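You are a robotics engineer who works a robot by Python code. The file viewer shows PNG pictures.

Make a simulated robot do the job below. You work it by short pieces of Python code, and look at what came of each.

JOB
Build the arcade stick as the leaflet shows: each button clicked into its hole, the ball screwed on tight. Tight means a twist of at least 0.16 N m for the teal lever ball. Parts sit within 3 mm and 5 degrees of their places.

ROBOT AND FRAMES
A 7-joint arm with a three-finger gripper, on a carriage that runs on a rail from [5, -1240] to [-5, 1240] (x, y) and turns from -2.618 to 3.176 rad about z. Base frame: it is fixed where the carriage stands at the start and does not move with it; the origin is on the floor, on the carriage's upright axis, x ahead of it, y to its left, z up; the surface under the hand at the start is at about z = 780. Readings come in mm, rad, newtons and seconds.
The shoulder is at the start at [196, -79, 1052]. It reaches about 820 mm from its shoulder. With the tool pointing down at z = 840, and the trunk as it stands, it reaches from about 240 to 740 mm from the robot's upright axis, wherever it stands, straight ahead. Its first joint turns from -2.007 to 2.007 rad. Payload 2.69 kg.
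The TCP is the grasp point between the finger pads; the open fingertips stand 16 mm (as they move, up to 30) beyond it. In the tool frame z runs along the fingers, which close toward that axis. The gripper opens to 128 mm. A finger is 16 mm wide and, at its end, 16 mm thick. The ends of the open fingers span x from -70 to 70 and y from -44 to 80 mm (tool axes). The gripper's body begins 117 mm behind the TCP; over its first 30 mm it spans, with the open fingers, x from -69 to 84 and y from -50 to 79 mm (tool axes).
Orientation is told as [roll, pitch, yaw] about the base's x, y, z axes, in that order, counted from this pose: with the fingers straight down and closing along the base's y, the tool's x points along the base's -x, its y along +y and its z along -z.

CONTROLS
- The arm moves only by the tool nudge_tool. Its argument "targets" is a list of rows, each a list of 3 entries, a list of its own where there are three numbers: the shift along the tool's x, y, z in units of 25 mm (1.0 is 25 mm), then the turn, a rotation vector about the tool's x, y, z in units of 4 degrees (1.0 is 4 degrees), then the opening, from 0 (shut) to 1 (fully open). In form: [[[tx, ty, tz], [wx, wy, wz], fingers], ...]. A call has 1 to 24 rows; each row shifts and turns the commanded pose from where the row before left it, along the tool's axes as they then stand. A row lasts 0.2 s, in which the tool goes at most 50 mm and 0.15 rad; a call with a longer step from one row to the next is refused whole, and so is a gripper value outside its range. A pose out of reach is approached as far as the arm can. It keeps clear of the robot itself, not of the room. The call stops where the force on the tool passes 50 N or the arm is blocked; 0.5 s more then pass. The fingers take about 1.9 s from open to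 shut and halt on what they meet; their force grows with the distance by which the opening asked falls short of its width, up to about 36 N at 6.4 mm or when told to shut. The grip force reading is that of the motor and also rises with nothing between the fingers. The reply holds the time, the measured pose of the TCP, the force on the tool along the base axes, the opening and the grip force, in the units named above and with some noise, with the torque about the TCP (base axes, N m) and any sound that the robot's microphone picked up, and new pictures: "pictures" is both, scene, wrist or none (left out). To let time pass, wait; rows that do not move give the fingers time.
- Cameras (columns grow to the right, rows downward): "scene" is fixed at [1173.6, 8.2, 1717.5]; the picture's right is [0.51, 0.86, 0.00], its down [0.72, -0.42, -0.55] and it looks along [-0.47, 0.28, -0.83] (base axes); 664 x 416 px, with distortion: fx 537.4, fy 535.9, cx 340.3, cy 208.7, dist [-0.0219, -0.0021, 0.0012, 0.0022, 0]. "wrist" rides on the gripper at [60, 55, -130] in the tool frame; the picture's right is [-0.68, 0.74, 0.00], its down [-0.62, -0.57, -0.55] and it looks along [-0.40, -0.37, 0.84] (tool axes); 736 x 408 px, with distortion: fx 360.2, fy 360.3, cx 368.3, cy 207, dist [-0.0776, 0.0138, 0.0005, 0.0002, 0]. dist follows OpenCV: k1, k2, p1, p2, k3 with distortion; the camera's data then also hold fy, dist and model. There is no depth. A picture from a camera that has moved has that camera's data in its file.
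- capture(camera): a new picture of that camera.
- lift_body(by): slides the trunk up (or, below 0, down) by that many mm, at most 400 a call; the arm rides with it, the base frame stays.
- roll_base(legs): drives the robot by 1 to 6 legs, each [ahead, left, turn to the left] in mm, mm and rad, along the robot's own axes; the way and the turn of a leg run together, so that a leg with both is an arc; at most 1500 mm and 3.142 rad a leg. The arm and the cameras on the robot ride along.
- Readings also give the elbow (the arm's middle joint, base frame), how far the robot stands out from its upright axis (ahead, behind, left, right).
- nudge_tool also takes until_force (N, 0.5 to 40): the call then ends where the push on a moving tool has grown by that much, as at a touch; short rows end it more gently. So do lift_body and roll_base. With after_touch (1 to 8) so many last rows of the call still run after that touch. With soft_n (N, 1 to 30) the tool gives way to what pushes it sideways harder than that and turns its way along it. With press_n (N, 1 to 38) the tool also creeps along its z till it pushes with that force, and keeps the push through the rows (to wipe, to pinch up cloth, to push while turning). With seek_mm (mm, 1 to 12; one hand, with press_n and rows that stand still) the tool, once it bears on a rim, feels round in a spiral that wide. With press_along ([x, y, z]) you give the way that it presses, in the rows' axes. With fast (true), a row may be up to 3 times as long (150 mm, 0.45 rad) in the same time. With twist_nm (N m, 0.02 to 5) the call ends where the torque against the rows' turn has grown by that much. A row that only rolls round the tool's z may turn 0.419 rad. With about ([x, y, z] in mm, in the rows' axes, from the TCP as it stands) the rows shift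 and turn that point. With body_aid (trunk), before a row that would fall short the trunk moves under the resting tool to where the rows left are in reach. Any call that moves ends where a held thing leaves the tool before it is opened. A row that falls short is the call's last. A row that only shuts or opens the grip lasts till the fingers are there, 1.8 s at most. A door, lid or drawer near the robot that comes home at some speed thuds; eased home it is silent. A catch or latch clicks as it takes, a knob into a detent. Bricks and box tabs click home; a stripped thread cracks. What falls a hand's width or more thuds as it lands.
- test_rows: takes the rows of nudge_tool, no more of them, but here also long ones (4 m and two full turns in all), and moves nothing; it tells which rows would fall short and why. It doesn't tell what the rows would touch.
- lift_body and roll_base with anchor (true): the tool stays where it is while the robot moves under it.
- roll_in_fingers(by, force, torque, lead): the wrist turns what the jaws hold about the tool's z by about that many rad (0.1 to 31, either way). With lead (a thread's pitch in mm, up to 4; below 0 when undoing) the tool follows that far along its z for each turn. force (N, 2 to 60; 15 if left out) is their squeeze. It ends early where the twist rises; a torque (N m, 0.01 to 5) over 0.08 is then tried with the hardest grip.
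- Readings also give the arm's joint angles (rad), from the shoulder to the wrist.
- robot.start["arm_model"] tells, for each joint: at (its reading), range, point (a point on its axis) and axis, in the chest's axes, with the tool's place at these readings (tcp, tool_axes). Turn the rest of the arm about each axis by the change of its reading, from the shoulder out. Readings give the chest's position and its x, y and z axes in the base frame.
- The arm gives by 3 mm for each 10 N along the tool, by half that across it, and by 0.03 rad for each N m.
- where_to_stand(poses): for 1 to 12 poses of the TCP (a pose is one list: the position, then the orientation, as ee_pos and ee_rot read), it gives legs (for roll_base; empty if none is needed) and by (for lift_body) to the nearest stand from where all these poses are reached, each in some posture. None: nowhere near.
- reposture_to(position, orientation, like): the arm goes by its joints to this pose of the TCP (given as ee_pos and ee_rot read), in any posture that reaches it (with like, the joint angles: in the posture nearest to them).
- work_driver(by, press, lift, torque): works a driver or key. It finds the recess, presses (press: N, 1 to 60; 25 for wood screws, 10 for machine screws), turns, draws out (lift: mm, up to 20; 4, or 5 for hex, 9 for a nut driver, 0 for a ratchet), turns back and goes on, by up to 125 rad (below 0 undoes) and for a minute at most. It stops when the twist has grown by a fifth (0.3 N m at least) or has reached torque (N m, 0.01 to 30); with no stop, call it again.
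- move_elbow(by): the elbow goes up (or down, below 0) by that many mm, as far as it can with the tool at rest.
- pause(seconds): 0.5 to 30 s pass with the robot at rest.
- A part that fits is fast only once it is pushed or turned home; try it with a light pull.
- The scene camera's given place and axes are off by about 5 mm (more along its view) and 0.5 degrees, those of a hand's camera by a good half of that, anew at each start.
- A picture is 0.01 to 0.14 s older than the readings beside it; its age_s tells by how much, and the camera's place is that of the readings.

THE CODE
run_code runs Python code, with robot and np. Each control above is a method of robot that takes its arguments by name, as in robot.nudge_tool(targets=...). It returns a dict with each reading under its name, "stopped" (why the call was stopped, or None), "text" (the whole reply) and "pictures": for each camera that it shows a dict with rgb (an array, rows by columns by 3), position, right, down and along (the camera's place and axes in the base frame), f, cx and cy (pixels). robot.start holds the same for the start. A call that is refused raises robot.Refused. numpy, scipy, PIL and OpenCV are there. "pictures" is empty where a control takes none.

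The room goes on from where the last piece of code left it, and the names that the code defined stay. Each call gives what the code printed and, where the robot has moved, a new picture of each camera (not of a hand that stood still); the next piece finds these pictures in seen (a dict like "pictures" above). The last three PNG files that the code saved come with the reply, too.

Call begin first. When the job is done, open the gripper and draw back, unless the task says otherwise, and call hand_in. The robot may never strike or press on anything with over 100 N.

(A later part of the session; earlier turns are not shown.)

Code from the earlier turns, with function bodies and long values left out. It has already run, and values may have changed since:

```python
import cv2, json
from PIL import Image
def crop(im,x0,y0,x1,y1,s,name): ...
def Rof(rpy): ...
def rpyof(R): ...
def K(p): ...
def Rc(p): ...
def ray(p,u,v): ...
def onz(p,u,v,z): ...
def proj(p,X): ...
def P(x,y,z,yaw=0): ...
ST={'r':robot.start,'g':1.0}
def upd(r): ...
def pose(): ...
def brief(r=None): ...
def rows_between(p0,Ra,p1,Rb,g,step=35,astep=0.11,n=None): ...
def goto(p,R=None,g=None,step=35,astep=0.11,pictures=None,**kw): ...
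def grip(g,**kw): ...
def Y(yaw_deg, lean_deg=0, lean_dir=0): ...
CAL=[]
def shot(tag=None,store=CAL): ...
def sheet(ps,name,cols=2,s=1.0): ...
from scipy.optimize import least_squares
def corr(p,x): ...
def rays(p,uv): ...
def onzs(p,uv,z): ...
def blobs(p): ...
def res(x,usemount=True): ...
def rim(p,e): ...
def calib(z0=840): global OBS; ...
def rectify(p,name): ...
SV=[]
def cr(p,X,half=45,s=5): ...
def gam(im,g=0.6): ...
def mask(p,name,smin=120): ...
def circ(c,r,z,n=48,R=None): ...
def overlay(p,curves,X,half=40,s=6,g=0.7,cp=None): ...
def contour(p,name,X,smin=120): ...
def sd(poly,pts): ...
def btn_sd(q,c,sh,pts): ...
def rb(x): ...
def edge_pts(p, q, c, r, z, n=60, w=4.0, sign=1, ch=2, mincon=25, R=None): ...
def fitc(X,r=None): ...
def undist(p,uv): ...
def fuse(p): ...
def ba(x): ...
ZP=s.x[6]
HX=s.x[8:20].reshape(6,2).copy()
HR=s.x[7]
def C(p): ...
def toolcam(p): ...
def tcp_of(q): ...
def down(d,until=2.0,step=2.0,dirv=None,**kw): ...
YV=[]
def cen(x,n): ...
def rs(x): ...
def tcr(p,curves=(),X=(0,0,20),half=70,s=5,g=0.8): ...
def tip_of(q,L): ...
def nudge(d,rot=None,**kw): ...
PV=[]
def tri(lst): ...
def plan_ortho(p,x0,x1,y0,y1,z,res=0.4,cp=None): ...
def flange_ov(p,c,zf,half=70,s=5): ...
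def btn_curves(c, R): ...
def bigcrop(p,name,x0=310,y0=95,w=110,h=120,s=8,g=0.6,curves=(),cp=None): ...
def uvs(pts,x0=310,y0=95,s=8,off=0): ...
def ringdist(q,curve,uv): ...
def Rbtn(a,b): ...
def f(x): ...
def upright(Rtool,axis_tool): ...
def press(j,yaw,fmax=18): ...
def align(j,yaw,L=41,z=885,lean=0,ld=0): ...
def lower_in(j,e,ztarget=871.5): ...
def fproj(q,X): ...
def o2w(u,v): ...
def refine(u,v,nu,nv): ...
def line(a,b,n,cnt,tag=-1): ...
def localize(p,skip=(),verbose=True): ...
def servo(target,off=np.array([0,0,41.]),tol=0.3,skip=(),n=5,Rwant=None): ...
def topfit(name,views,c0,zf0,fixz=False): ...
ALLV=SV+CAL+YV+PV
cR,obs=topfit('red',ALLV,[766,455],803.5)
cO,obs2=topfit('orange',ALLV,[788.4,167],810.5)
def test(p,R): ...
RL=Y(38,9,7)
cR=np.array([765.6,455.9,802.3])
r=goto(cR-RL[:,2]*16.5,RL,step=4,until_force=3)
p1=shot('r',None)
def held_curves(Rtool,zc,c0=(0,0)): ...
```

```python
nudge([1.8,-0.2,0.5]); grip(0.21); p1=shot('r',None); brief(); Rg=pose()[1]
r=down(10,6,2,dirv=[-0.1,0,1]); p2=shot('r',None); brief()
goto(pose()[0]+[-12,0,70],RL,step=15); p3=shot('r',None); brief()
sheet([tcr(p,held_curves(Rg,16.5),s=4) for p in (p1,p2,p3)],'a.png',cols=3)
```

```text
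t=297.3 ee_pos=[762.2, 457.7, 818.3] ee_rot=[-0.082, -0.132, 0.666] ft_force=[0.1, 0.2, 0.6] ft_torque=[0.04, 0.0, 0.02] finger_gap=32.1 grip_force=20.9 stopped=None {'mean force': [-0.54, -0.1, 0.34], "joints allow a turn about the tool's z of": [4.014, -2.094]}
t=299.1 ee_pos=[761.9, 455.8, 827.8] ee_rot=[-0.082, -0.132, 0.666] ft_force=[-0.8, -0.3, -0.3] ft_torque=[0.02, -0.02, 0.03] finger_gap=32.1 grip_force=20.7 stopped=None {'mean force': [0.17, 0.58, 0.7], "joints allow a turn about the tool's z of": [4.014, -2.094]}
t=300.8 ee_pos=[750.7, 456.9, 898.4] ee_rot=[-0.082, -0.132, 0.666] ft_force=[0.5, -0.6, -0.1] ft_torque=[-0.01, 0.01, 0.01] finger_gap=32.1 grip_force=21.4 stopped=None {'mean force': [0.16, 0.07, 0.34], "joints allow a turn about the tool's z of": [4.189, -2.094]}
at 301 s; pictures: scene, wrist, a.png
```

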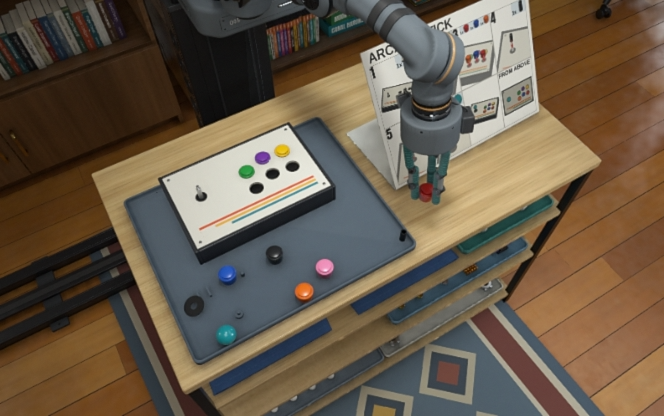

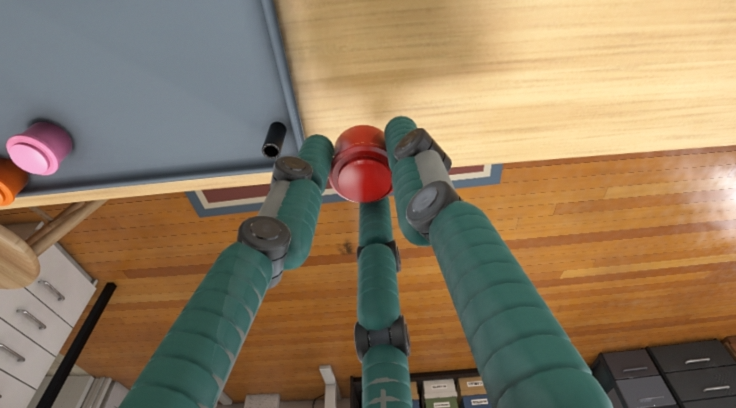

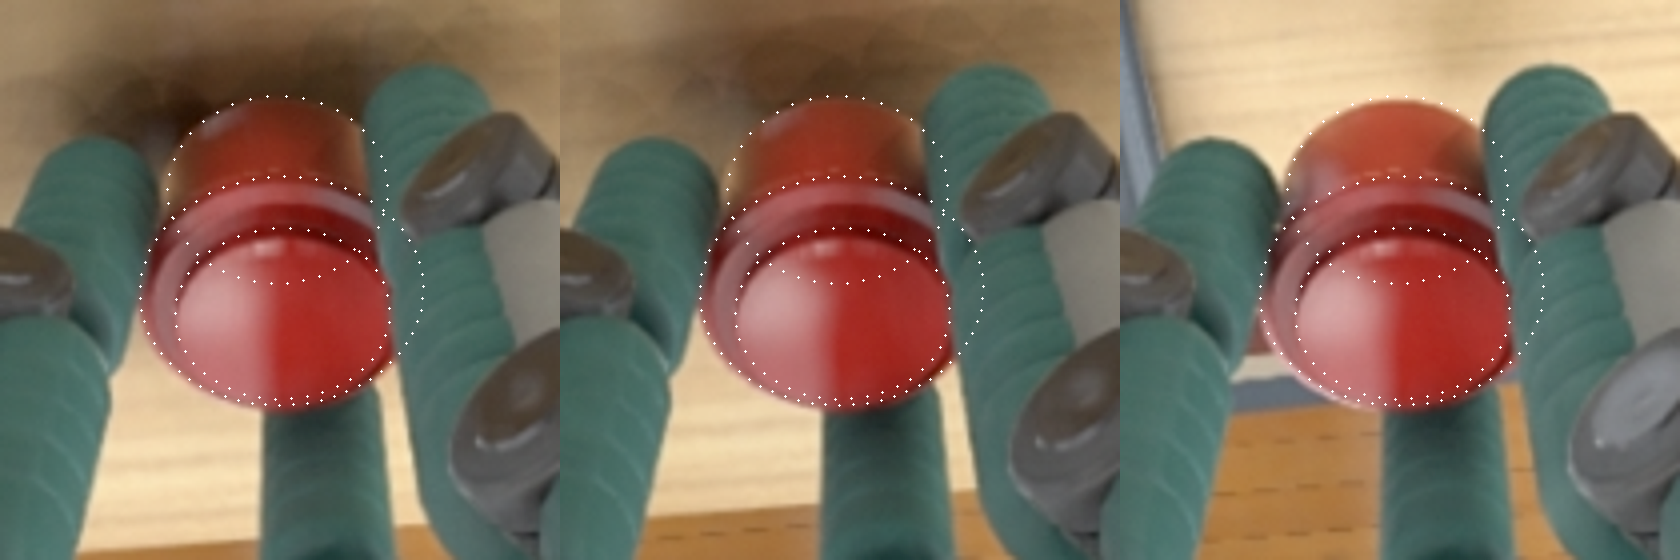

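```python
off=np.array([0,0,15.6])+Rg.T@np.array([0,0,-22.3])
goto([715,320,905],Rg); goto([600,280,905],Rg)
r=upd(robot.roll_base(legs=[[0,-60,0]]))
tgt=np.array([*HX[5],ZP+4])-Rg@off
goto(tgt+[0,0,20],Rg); goto(tgt,Rg,step=4,until_force=3)
def servo(target,off=np.array([0,0,41.]),tol=0.35,skip=(),n=6,gain=0.7):
    for i in range(n):
        p=shot('s',None); q,_=localize(p,skip=skip,verbose=False); t,Rr=tcp_of(q); b=t+Rr@off; e=b[:2]-np.array(target[:2]); print('  at',b.round(2),'err',e.round(2),Rr[:,2].round(4))
        if np.linalg.norm(e)<tol or i==n-1: break
        nudge([-e[0]*gain,-e[1]*gain,0])
    return p,q,b
p,q,b=servo(HX[5],off,skip=(5,))
bigcrop(p,'a.png',curves=[circ(HX[5],HR,ZP,90),circ(b,14.1,0,60)],cp=q)
```

```text
at [540.51 275.52 842.86] err [-0.17  0.52] [ 0.1554  0.0206 -0.9876]
  at [540.62 275.47 842.88] err [-0.05  0.47] [ 0.1553  0.0205 -0.9877]
  at [540.63 275.49 842.88] err [-0.05  0.49] [ 0.1553  0.0204 -0.9877]
  at [540.08 274.62 842.86] err [-0.59 -0.38] [ 0.1554  0.0207 -0.9876]
  at [540.57 275.45 842.84] err [-0.1   0.46] [ 0.155   0.0205 -0.9877]
  at [540.57 275.46 842.83] err [-0.1   0.46] [ 0.1552  0.0206 -0.9877]
at 311 s; pictures: scene, wrist, a.png
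```

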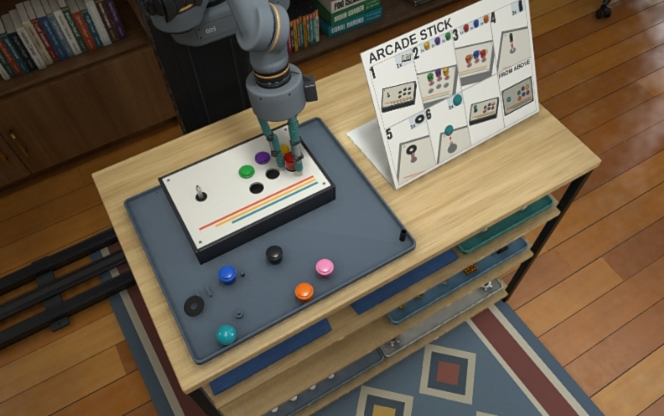

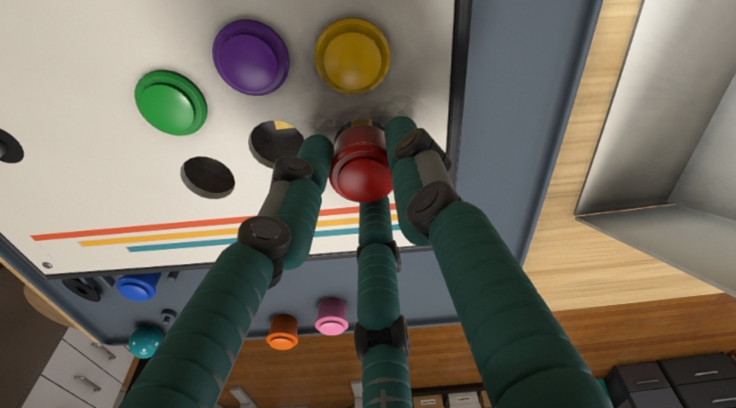

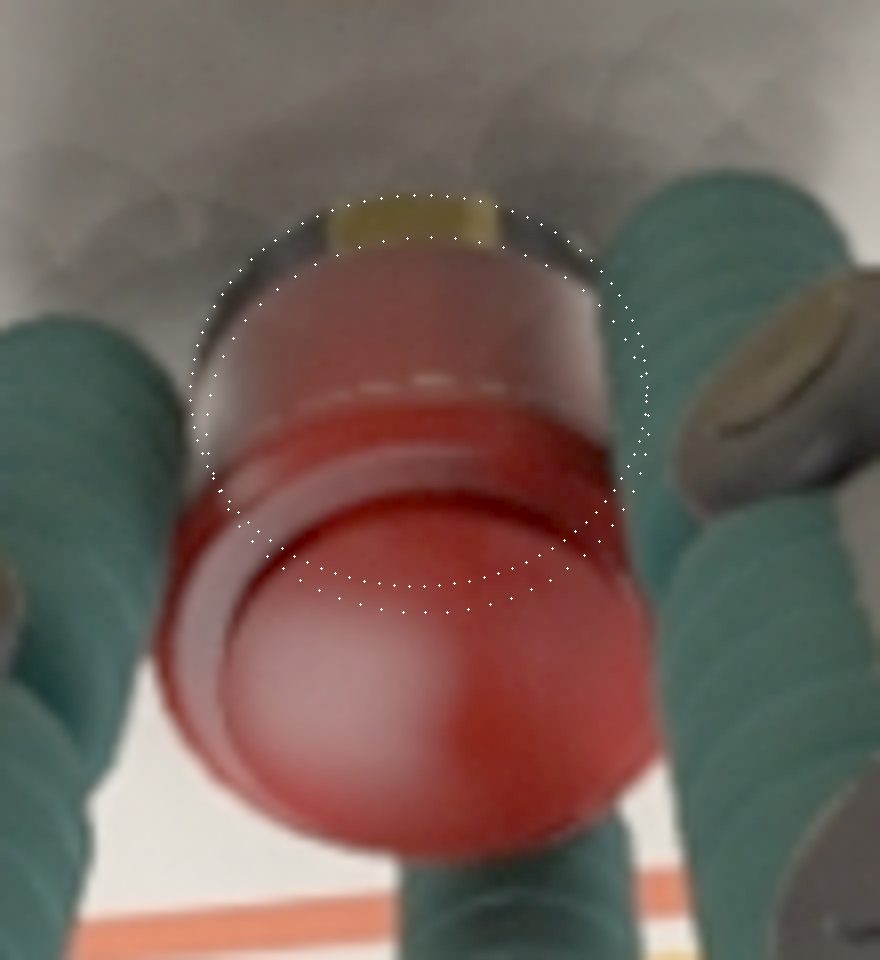

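```python
r=down(11,6.0,1.0); brief()
p=shot('s',None); q,_=localize(p,skip=(5,)); t,Rr=tcp_of(q); b=t+Rr@off; print(b-[*HX[5],ZP]); brief()
bigcrop(p,'a.png',curves=[circ(HX[5],HR,ZP,90)],cp=q)
```

```text
t=313.2 ee_pos=[538.3, 275.5, 872.0] ee_rot=[-0.083, -0.137, 0.666] ft_force=[1.9, 0.1, 5.9] ft_torque=[-0.04, 0.07, -0.01] finger_gap=32.1 grip_force=20.8 stopped=None {"joints allow a turn about the tool's z of": [4.189, -2.443]}
edges 291 mad px 0.1 corr [-0.3474  0.0717  0.2781 -0.0013 -0.0003 -0.0008]
[ 0.30831508  0.28217393 -3.94411133]
t=313.5 ee_pos=[538.3, 275.5, 872.0] ee_rot=[-0.081, -0.138, 0.665] ft_force=[0.3, -0.4, 5.2] ft_torque=[-0.01, 0.05, -0.01] finger_gap=32.1 grip_force=21.4 stopped=None {'mean force': [1.34, -1.3, 5.03], "joints allow a turn about the tool's z of": [4.189, -2.443]}
at 314 s; pictures: scene, wrist, a.png
```

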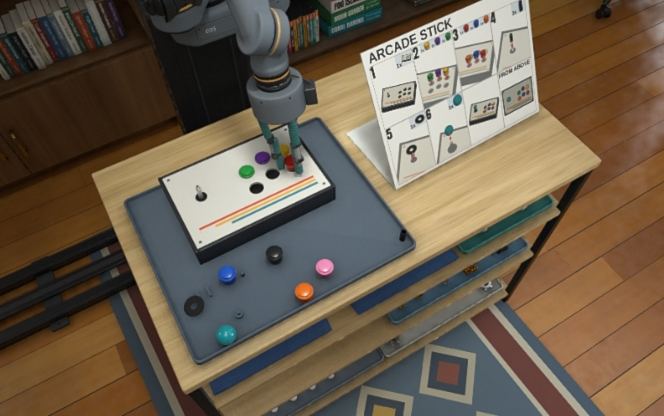

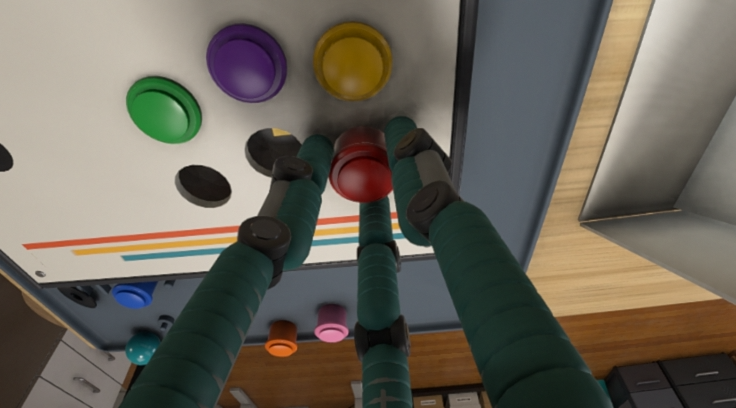

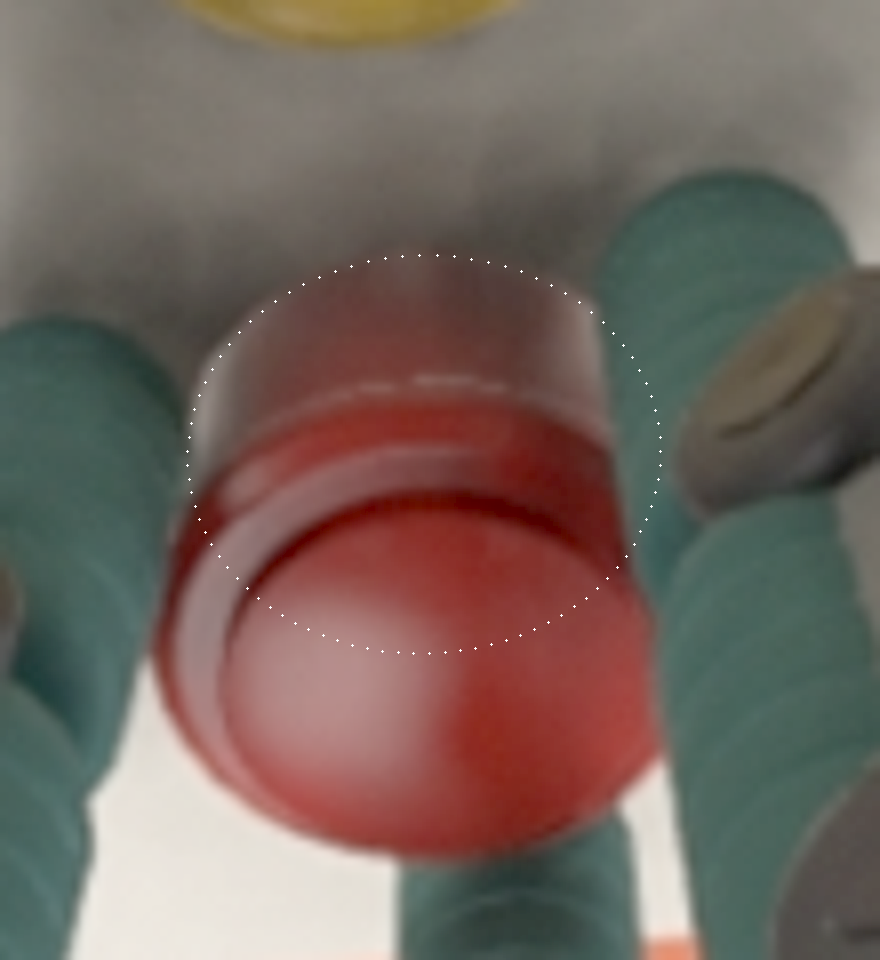

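```python
nudge([0,0,1.8]); brief(); grip(0.285); p1=shot('r',None); brief()
q,_=localize(p1,skip=(5,))
Image.fromarray(overlay(p1,[circ(HX[5],16.6,ZP+1.5)],[*HX[5],ZP],70,5,0.8,cp=q)).save('a.png')
```

```text
t=313.9 ee_pos=[538.3, 275.5, 872.0] ee_rot=[-0.08, -0.136, 0.667] ft_force=[0.1, -1.2, 2.7] ft_torque=[0.0, 0.04, -0.02] finger_gap=32.1 grip_force=20.6 stopped=None {"joints allow a turn about the tool's z of": [4.189, -2.443]}
t=314.8 ee_pos=[538.6, 276.4, 873.1] ee_rot=[-0.074, -0.134, 0.665] ft_force=[0.3, -0.3, 4.0] ft_torque=[-0.02, 0.01, -0.03] finger_gap=35.9 grip_force=0.0 stopped=None {'mean force': [0.65, 0.19, 3.71], "joints allow a turn about the tool's z of": [4.189, -2.443]}
edges 293 mad px 0.11 corr [-0.1891 -0.4367 -0.0025 -0.0008  0.0006  0.0001]
at 315 s; pictures: scene, wrist, a.png
```

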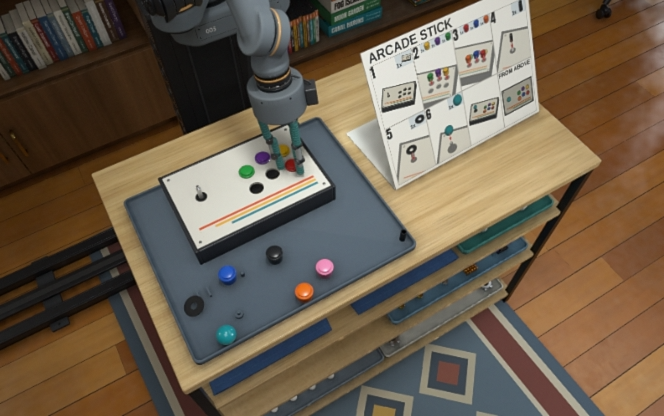

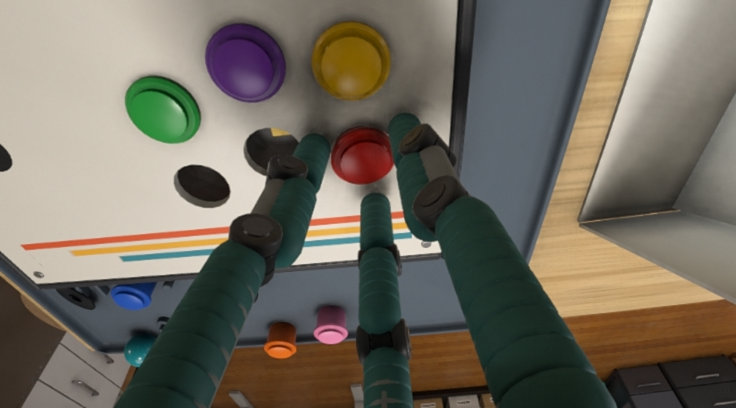

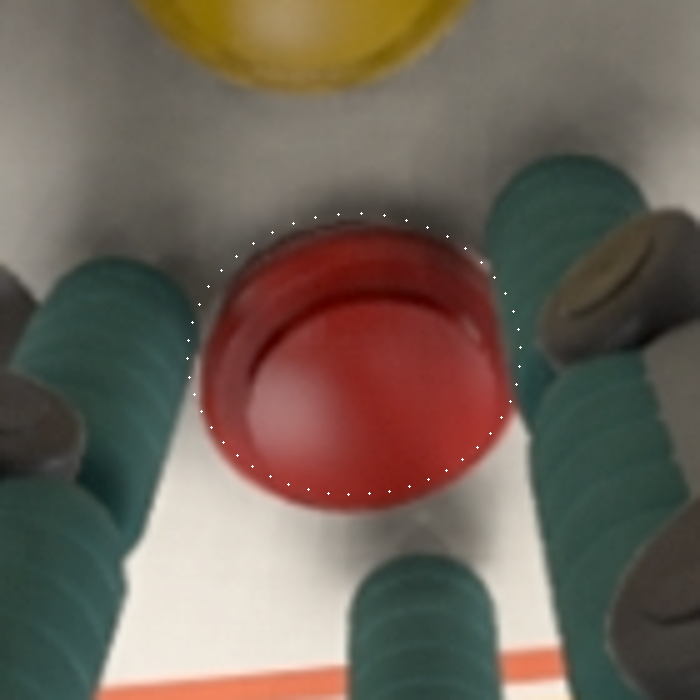

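```python
nudge([0,0,2.5]); grip(0.33); nudge([0,0,22]); goto([*HX[5],897],Y(40)); p=shot('r',None); q,_=localize(p,skip=(5,))
im1=overlay(p,[circ(HX[5],16.6,ZP+1.5)],[*HX[5],ZP],70,5,0.8,cp=q)
print(press(5,40)); FREE=[3,4]
goto([540,255,915],Y(40),g=0.5); p=shot('r',None); q,_=localize(p)
sheet([im1,overlay(p,[circ(HX[j],16.6,ZP+1.5) for j in (0,1,2,5)],[*HX[5],ZP],70,5,0.8,cp=q)],'a.png')
```

```text
edges 332 mad px 0.1 corr [-0.63   -0.5789 -0.5925 -0.0006 -0.0005 -0.0004]
touch [540.0, 274.3, 874.9] [0.1, 0.1, 0.4] snap
   874.8 [0.0, -1.6, 2.2] None
   874.7 [1.6, -0.9, 4.5] None
   874.7 [0.3, -0.9, 8.2] None
   874.6 [0.6, -3.0, 9.8] None
   874.6 [-0.6, -2.9, 12.2] None
   874.6 [0.1, -3.4, 15.0] None
   874.5 [0.0, -3.4, 17.3] None
   874.5 [-1.3, -2.2, 19.1] None
['snap']
edges 348 mad px 0.1 corr [ 0.5664 -0.2875 -0.014   0.0003 -0.0007 -0.    ]
at 329 s; pictures: scene, wrist, a.png
```

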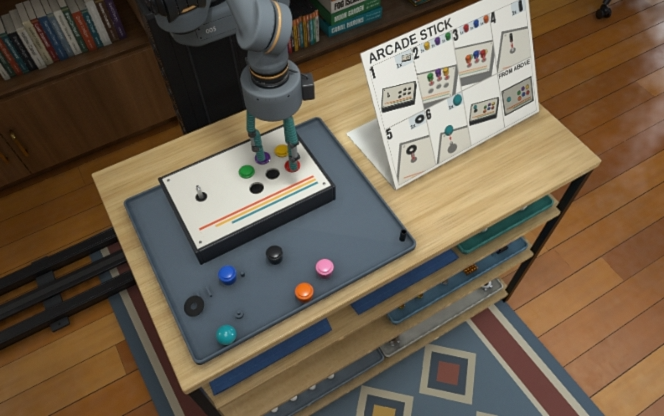

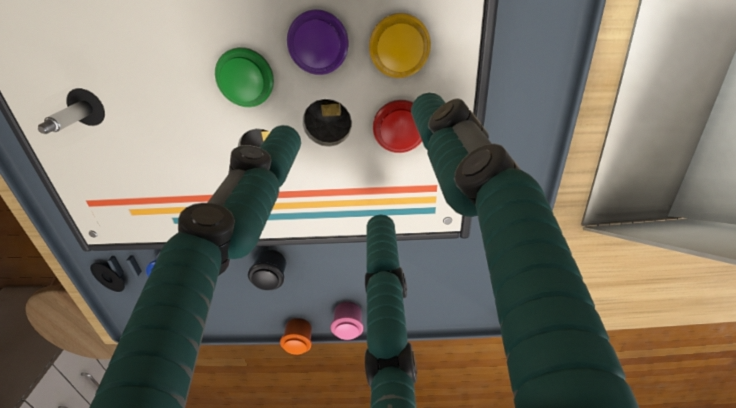

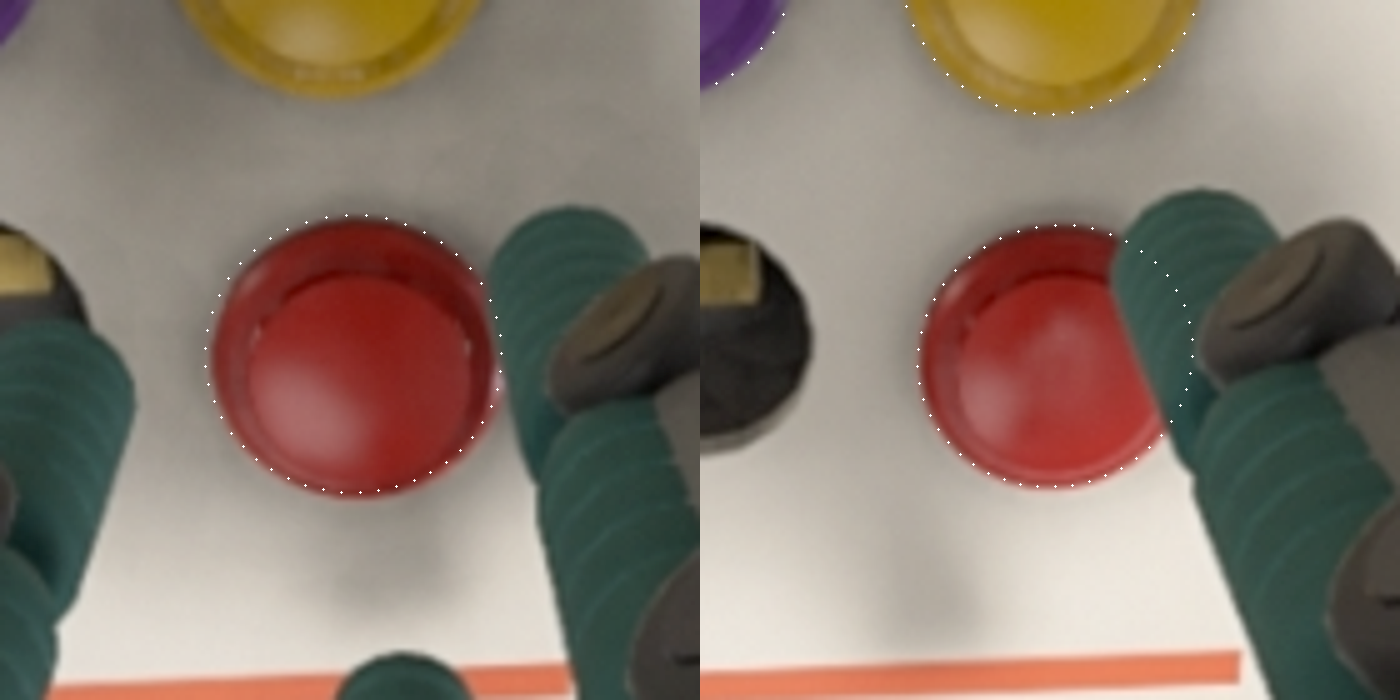

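```python
goto([600,250,930],Y(60),g=0.38)
r=upd(robot.roll_base(legs=[[0,-160,0]])); print(r['robot x, y, heading'],r['ee_pos'])
cB=[684.2,59.7]
goto([*cB,905],Y(60)); goto([*cB,862],Y(60),step=15); p1=shot('b',None)
r=goto([*cB,828],Y(60),step=4,until_force=3); p2=shot('b',None); brief()
sheet([flange_ov(p1,cB,810.5),tcr(p2,held_curves(Y(60),17.5))],'a.png')
```

```text
[-2.7, 140.6, -0.006] [602.4, 91.0, 928.5]
t=337.3 ee_pos=[685.0, 59.7, 828.5] ee_rot=[-0.004, -0.001, 1.05] ft_force=[0.5, -0.1, 0.7] ft_torque=[0.0, 0.02, -0.03] finger_gap=48.8 grip_force=0.1 stopped=None {'mean force': [-0.48, 0.25, -0.12], "joints allow a turn about the tool's z of": [4.538, -1.571]}
at 337 s; pictures: scene, wrist, a.png
```

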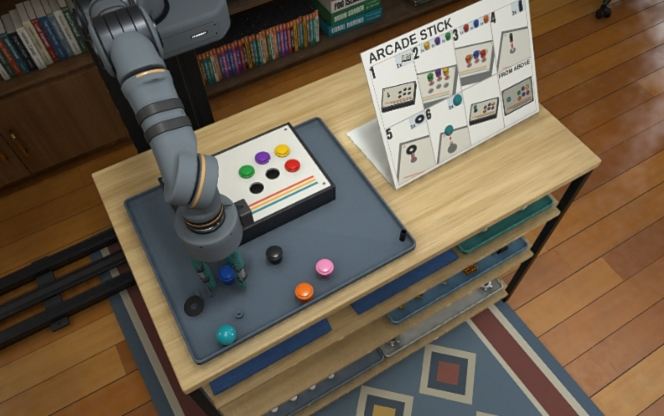

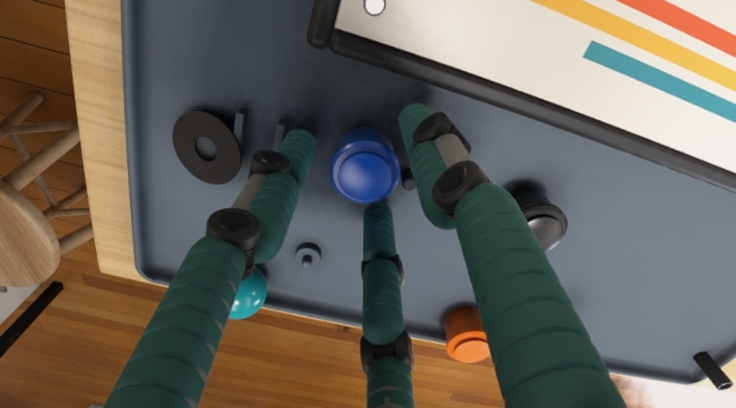

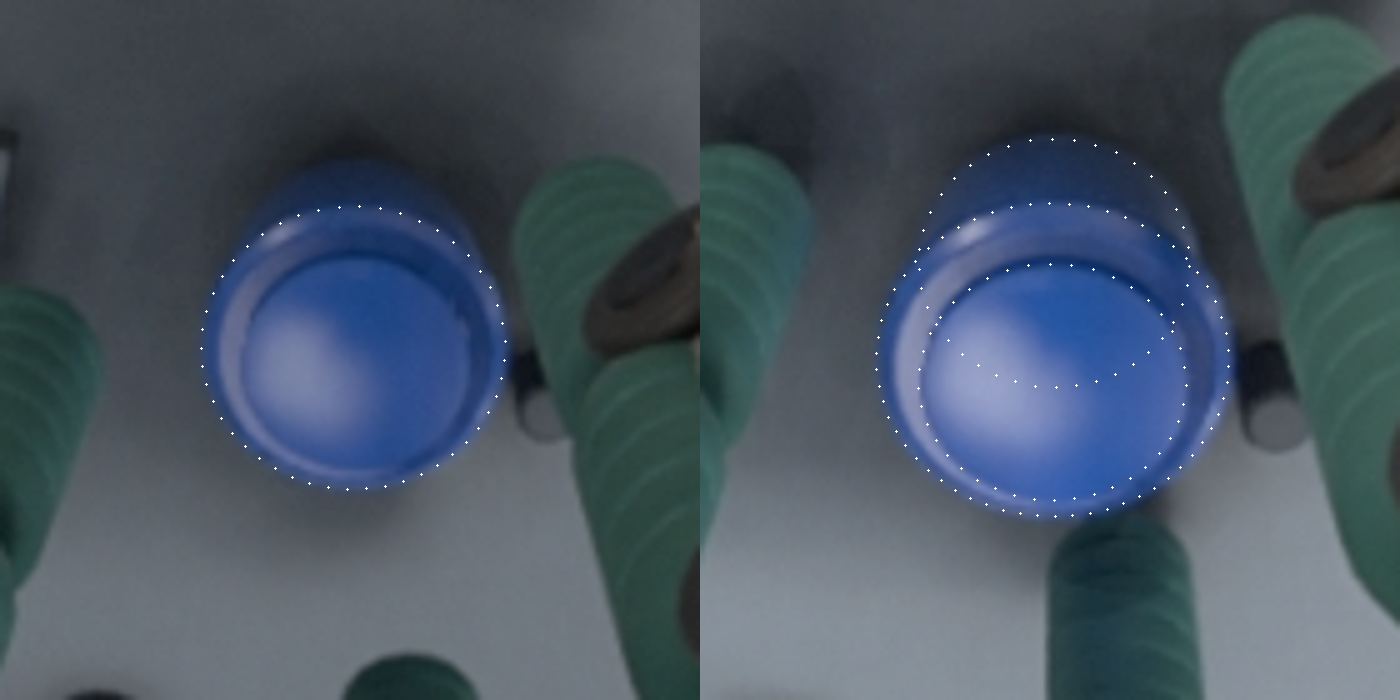

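```python
WV=[p1,p2]
grip(0.21); brief(); r=down(10,6,2,dirv=[0,0,1]); brief()
goto([*cB,905],Y(60),step=15); p1=shot('b',None)
goto([610,160,905],Y(42)); goto([*HX[4],905],Y(42)); p2=shot('b',None)
r=goto([*HX[4],884],Y(42),step=4,until_force=3)
p,q,b=servo(HX[4],np.array([0,0,40.5]),tol=0.55,skip=(4,),n=4)
sheet([tcr(p1,held_curves(Y(60),18)),overlay(p,[circ(HX[4],HR,ZP)],[*HX[4],ZP],70,5,.8,cp=q)],'a.png')
```

```text
t=338.5 ee_pos=[685.0, 59.7, 828.6] ee_rot=[-0.004, -0.001, 1.05] ft_force=[0.2, 0.4, 0.1] ft_torque=[0.01, 0.02, 0.01] finger_gap=32.5 grip_force=23.3 stopped=None {'mean force': [-0.04, 0.04, 0.05], "joints allow a turn about the tool's z of": [4.538, -1.571]}
t=339.9 ee_pos=[684.8, 59.2, 839.5] ee_rot=[-0.003, 0.001, 1.045] ft_force=[0.3, 0.3, -0.8] ft_torque=[0.04, -0.05, 0.02] finger_gap=32.5 grip_force=22.9 stopped=None {"joints allow a turn about the tool's z of": [4.538, -1.571]}
  at [538.38 231.42 842.34] err [1.46 0.34] [-0.0019 -0.0005 -1.    ]
  at [538.43 231.44 842.38] err [1.5  0.36] [-0.0019 -0.0005 -1.    ]
  at [537.16 230.26 843.34] err [ 0.23 -0.82] [-0.0017 -0.0001 -1.    ]
  at [536.36 230.83 842.23] err [-0.57 -0.25] [-0.0015 -0.0003 -1.    ]
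at 348 s; pictures: scene, wrist, a.png
```

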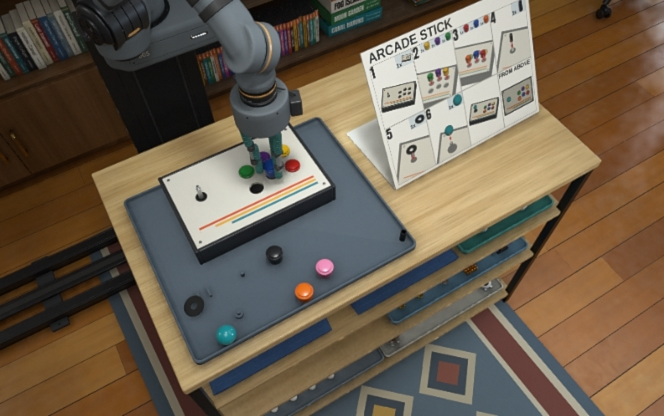

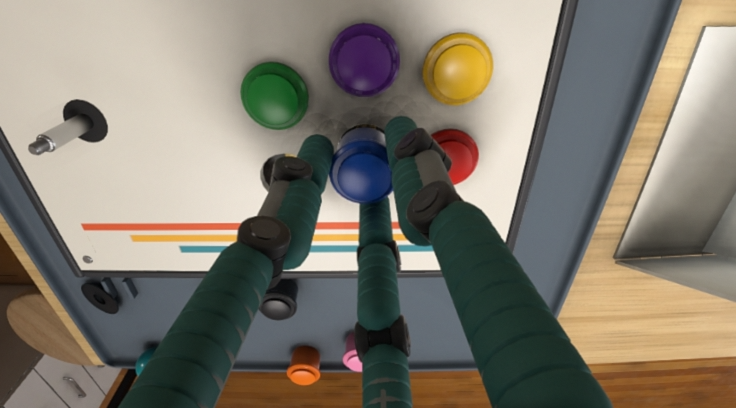

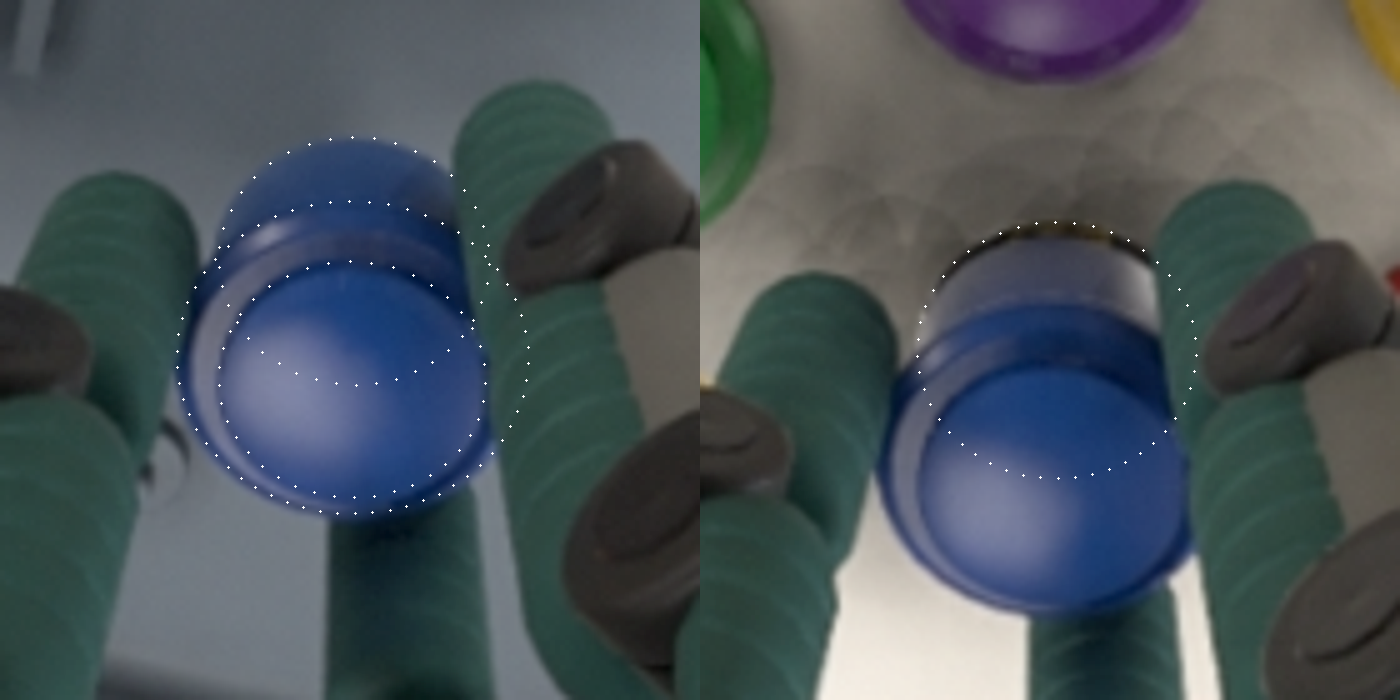

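```python
r=down(11,7.0,1.0); brief()
p=shot('s',None); q,_=localize(p,skip=(4,)); t,Rr=tip_of(q,40.5); print(t-[*HX[4],ZP]); brief()
if t[2]-ZP<-5:
    grip(0.30); nudge([0,0,22]); p=shot('r',None); q,_=localize(p,skip=(4,))
    im1=overlay(p,[circ(HX[4],16.6,ZP+1.5)],[*HX[4],ZP],70,5,0.8,cp=q)
    print(press(4,42)); FREE=[3]
    goto([540,215,915],Y(42),g=0.5); p=shot('r',None); q,_=localize(p)
    sheet([im1,overlay(p,[circ(HX[j],16.6,ZP+1.5) for j in (0,1,2,4,5)],[*HX[4],ZP],70,5,0.8,cp=q)],'a.png')
```

```text
t=350.7 ee_pos=[537.3, 231.7, 873.1] ee_rot=[0.0, 0.0, 0.74] ft_force=[0.2, 0.0, -0.2] ft_torque=[-0.06, -0.03, 0.01] finger_gap=32.5 grip_force=23.0 stopped=None {"joints allow a turn about the tool's z of": [3.665, -2.443]}
edges 253 mad px 0.1 corr [-0.3441  0.3703 -0.4036 -0.0005  0.0016  0.0008]
[-0.27382258  0.57354661 -6.69783267]
t=351.0 ee_pos=[537.3, 231.7, 873.1] ee_rot=[0.001, 0.0, 0.74] ft_force=[0.3, 0.1, -0.2] ft_torque=[0.0, 0.0, 0.0] finger_gap=32.5 grip_force=23.1 stopped=None {'mean force': [0.08, -0.05, -0.19], "joints allow a turn about the tool's z of": [3.665, -2.443]}
edges 259 mad px 0.1 corr [-0.5778  0.7968 -0.234  -0.0001  0.0005  0.0003]
touch [537.3, 230.9, 875.4] [0.8, -0.9, -0.1] snap
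   875.5 [0.2, -0.8, 2.0] None
   875.3 [-0.3, 0.5, 4.1] None
   875.2 [-1.2, 0.2, 6.8] None
   874.7 [-1.3, -1.3, 10.2] None
   874.7 [-1.4, 0.3, 9.8] None
   874.7 [-1.3, 0.7, 12.3] None
   874.6 [-2.0, -2.6, 14.5] None
   874.6 [-1.4, -3.5, 17.2] None
   874.6 [-2.2, -2.7, 21.5] None
['snap']
edges 314 mad px 0.1 corr [-0.0537 -0.4277 -0.0075  0.      0.0012  0.    ]
at 365 s; pictures: scene, wrist, a.png
```

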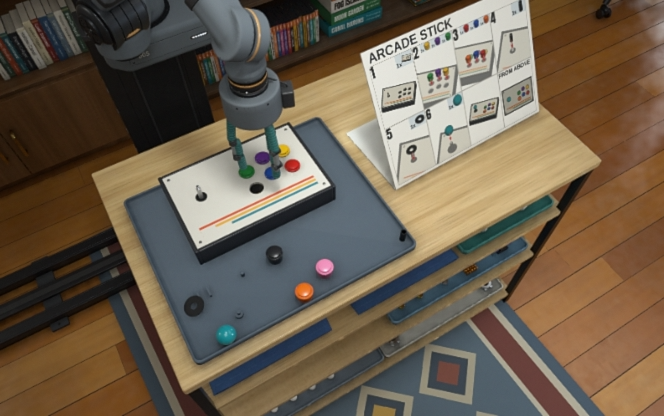

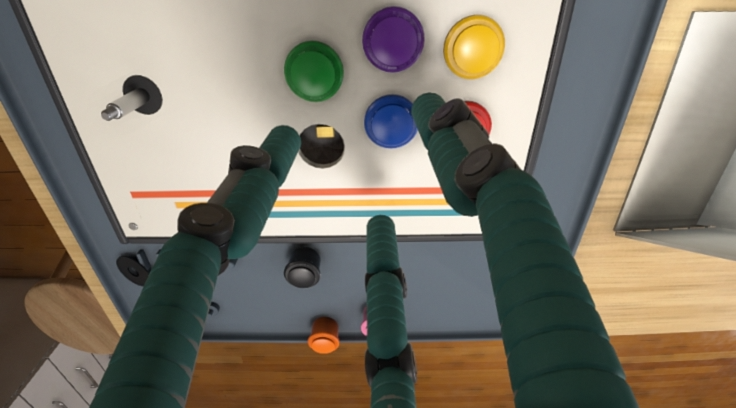

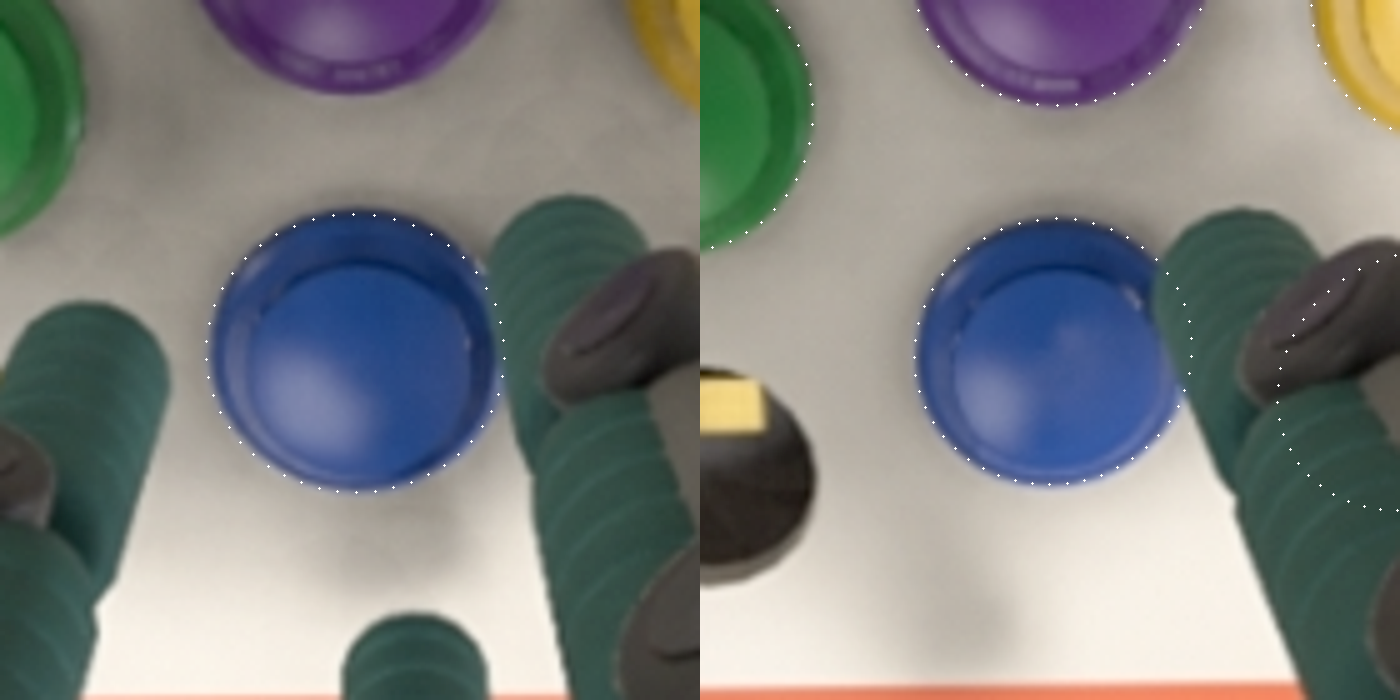

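```python
goto([620,190,920],Y(40),g=0.37)
r=upd(robot.roll_base(legs=[[0,25,0]])); print(r['robot x, y, heading'])
cO=np.array([788.6,167.2,810.7])
for lean in (9.5,10.5,11.5,12.5):
    R=Y(40,lean,0); print(lean,test(cO-R[:,2]*16.5,R)[:90])
RL=Y(40,12,0)
goto(cO-RL[:,2]*85,RL); goto(cO-RL[:,2]*52,RL,step=10,until_force=3); p1=shot('o',None); brief()
Image.fromarray(flange_ov(p1,cO[:2],cO[2])).save('a.png')
```

```text
[-1.6, 165.9, -0.013]
9.5 every row is in reach
10.5 every row is in reach
11.5 every row is in reach
12.5 every row is in reach
t=370.8 ee_pos=[778.4, 168.7, 862.7] ee_rot=[-0.134, -0.163, 0.709] ft_force=[0.5, -0.6, 0.0] ft_torque=[-0.01, -0.02, -0.03] finger_gap=46.7 grip_force=0.0 stopped=None {'mean force': [0.19, 0.38, -0.17], "joints allow a turn about the tool's z of": [4.189, -1.92]}
at 371 s; pictures: scene, wrist, a.png
```

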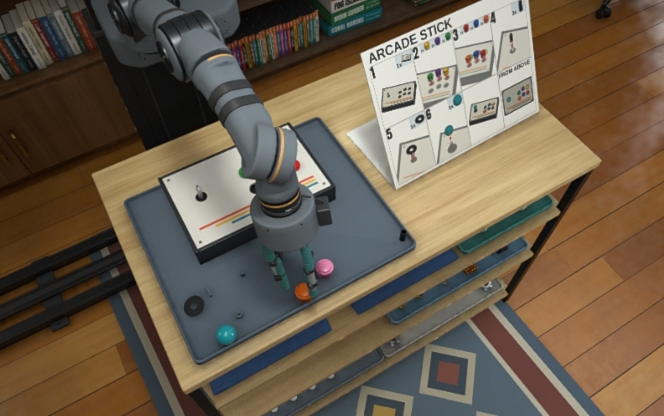

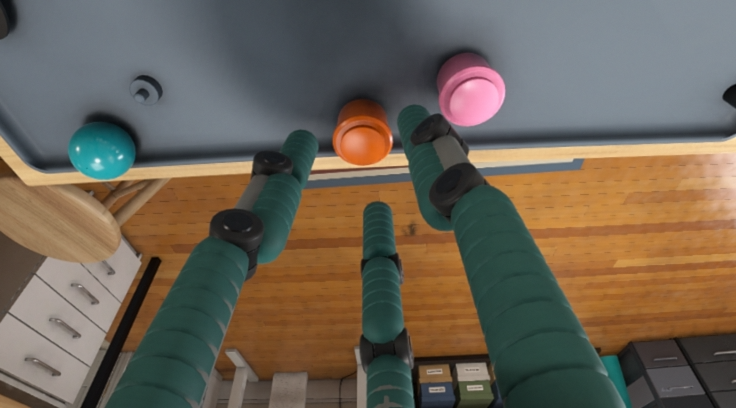

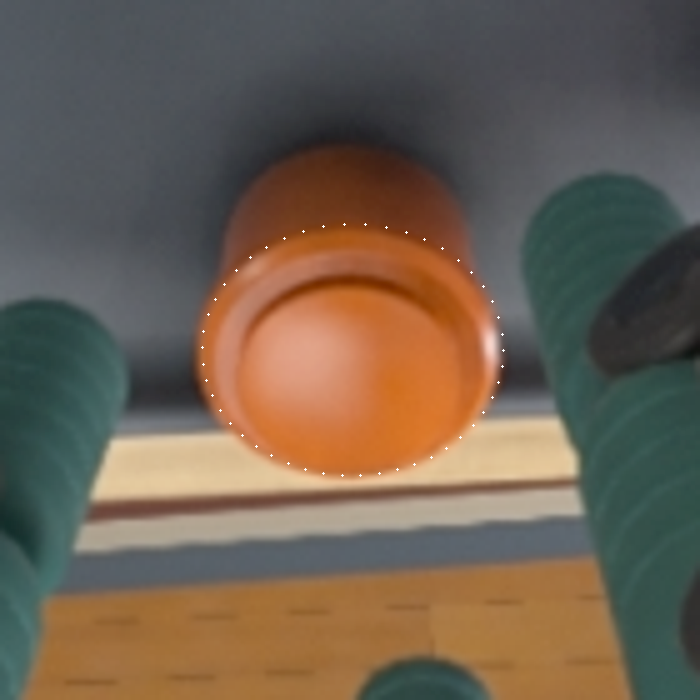

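```python
BV=[p1]
RL=Y(40,11,0)
r=goto(cO-RL[:,2]*16.5,RL,step=4,until_force=3); p1=shot('o',None); brief(); print(ST['r']['joint angles'])
Image.fromarray(tcr(p1,held_curves(pose()[1],16.5))).save('a.png')
```

```text
t=373.6 ee_pos=[785.5, 167.1, 826.7] ee_rot=[-0.13, -0.139, 0.707] ft_force=[-0.3, -0.3, 0.3] ft_torque=[0.01, -0.04, 0.0] finger_gap=46.7 grip_force=0.0 stopped=None {'mean force': [0.08, 0.29, 0.25], "joints allow a turn about the tool's z of": [4.189, -1.92]}
[0.112, -0.169, 1.236, 0.59, -0.391, 1.326, -1.016]
at 374 s; pictures: scene, wrist, a.png
```

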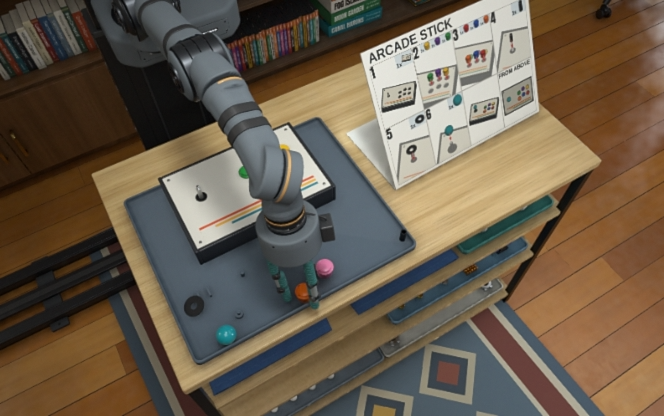

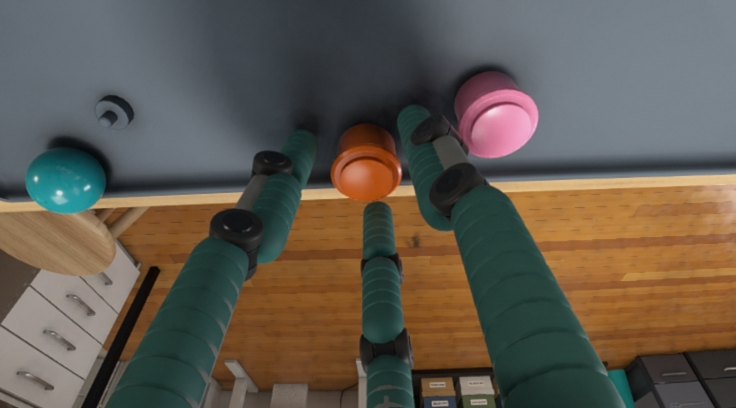

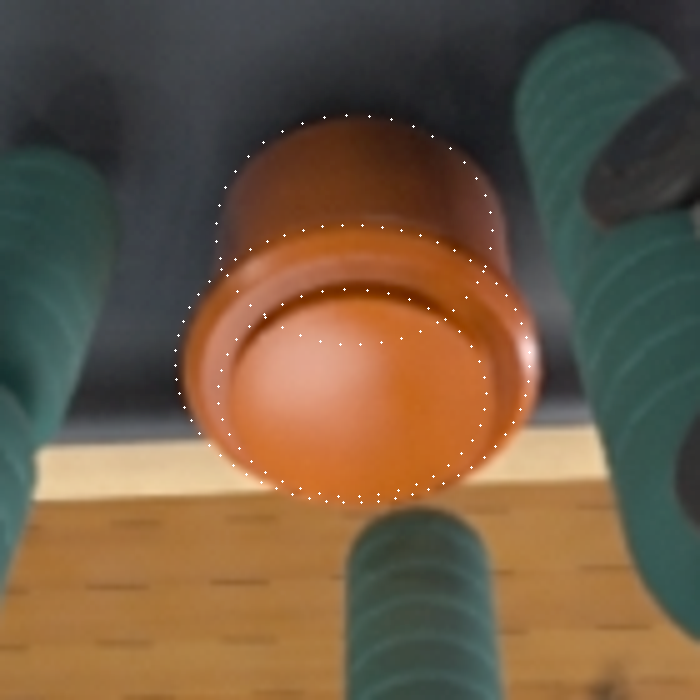

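```python
BV.append(p1)
nudge([-0.8,0.8,0]); grip(0.21); p1=shot('o',None); brief(); Rg=pose()[1]; zg=pose()[0][2]
r=down(8,5,2,dirv=[-1,0,0.1]); brief()
r=down(10,5,2,dirv=[-0.3,0,1]); p2=shot('o',None); brief()
if not r['stopped']:
    goto([760,167,865],Rg,step=15); goto([695,235,865],Rg,step=20); p3=shot('o',None)
    goto([695,235,zg+5],Rg,step=6,until_force=3); r=down(9,2.0,0.5); brief()
sheet([tcr(p,held_curves(Rg,16.5),s=4) for p in (p1,p2,p3)],'a.png',cols=3)
```

```text
t=375.8 ee_pos=[785.3, 168.0, 827.8] ee_rot=[-0.13, -0.141, 0.707] ft_force=[-0.6, -0.2, -0.2] ft_torque=[-0.02, 0.0, -0.01] finger_gap=32.4 grip_force=21.4 stopped=None {'mean force': [-0.21, 0.26, 0.24], "joints allow a turn about the tool's z of": [4.189, -1.92]}
t=377.1 ee_pos=[777.8, 167.5, 827.6] ee_rot=[-0.13, -0.141, 0.707] ft_force=[-0.5, -0.2, 0.2] ft_torque=[-0.02, 0.03, 0.02] finger_gap=32.3 grip_force=21.3 stopped=None {"joints allow a turn about the tool's z of": [4.189, -1.92]}
t=378.7 ee_pos=[773.6, 167.6, 838.5] ee_rot=[-0.13, -0.141, 0.707] ft_force=[-0.8, 0.3, -0.1] ft_torque=[-0.01, 0.01, -0.03] finger_gap=32.3 grip_force=21.4 stopped=None {'mean force': [-0.01, 0.32, 0.28], "joints allow a turn about the tool's z of": [4.189, -1.92]}
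t=386.2 ee_pos=[694.5, 233.7, 828.7] ee_rot=[-0.127, -0.14, 0.706] ft_force=[0.5, -0.1, -0.8] ft_torque=[-0.01, 0.05, -0.01] finger_gap=32.0 grip_force=21.1 stopped=stopped in row 13: the force on the tool changed by as much as was asked; the commanded pose now lies on the row's line, as far along as the tool got {"joints allow a turn about the tool's z of": [3.665, -2.443], 'stopped in row 13': "the force on the tool changed by as much as was asked; the commanded pose now lies on the row's line, as far along as the tool got"}
at 386 s; pictures: scene, wrist, a.png
```

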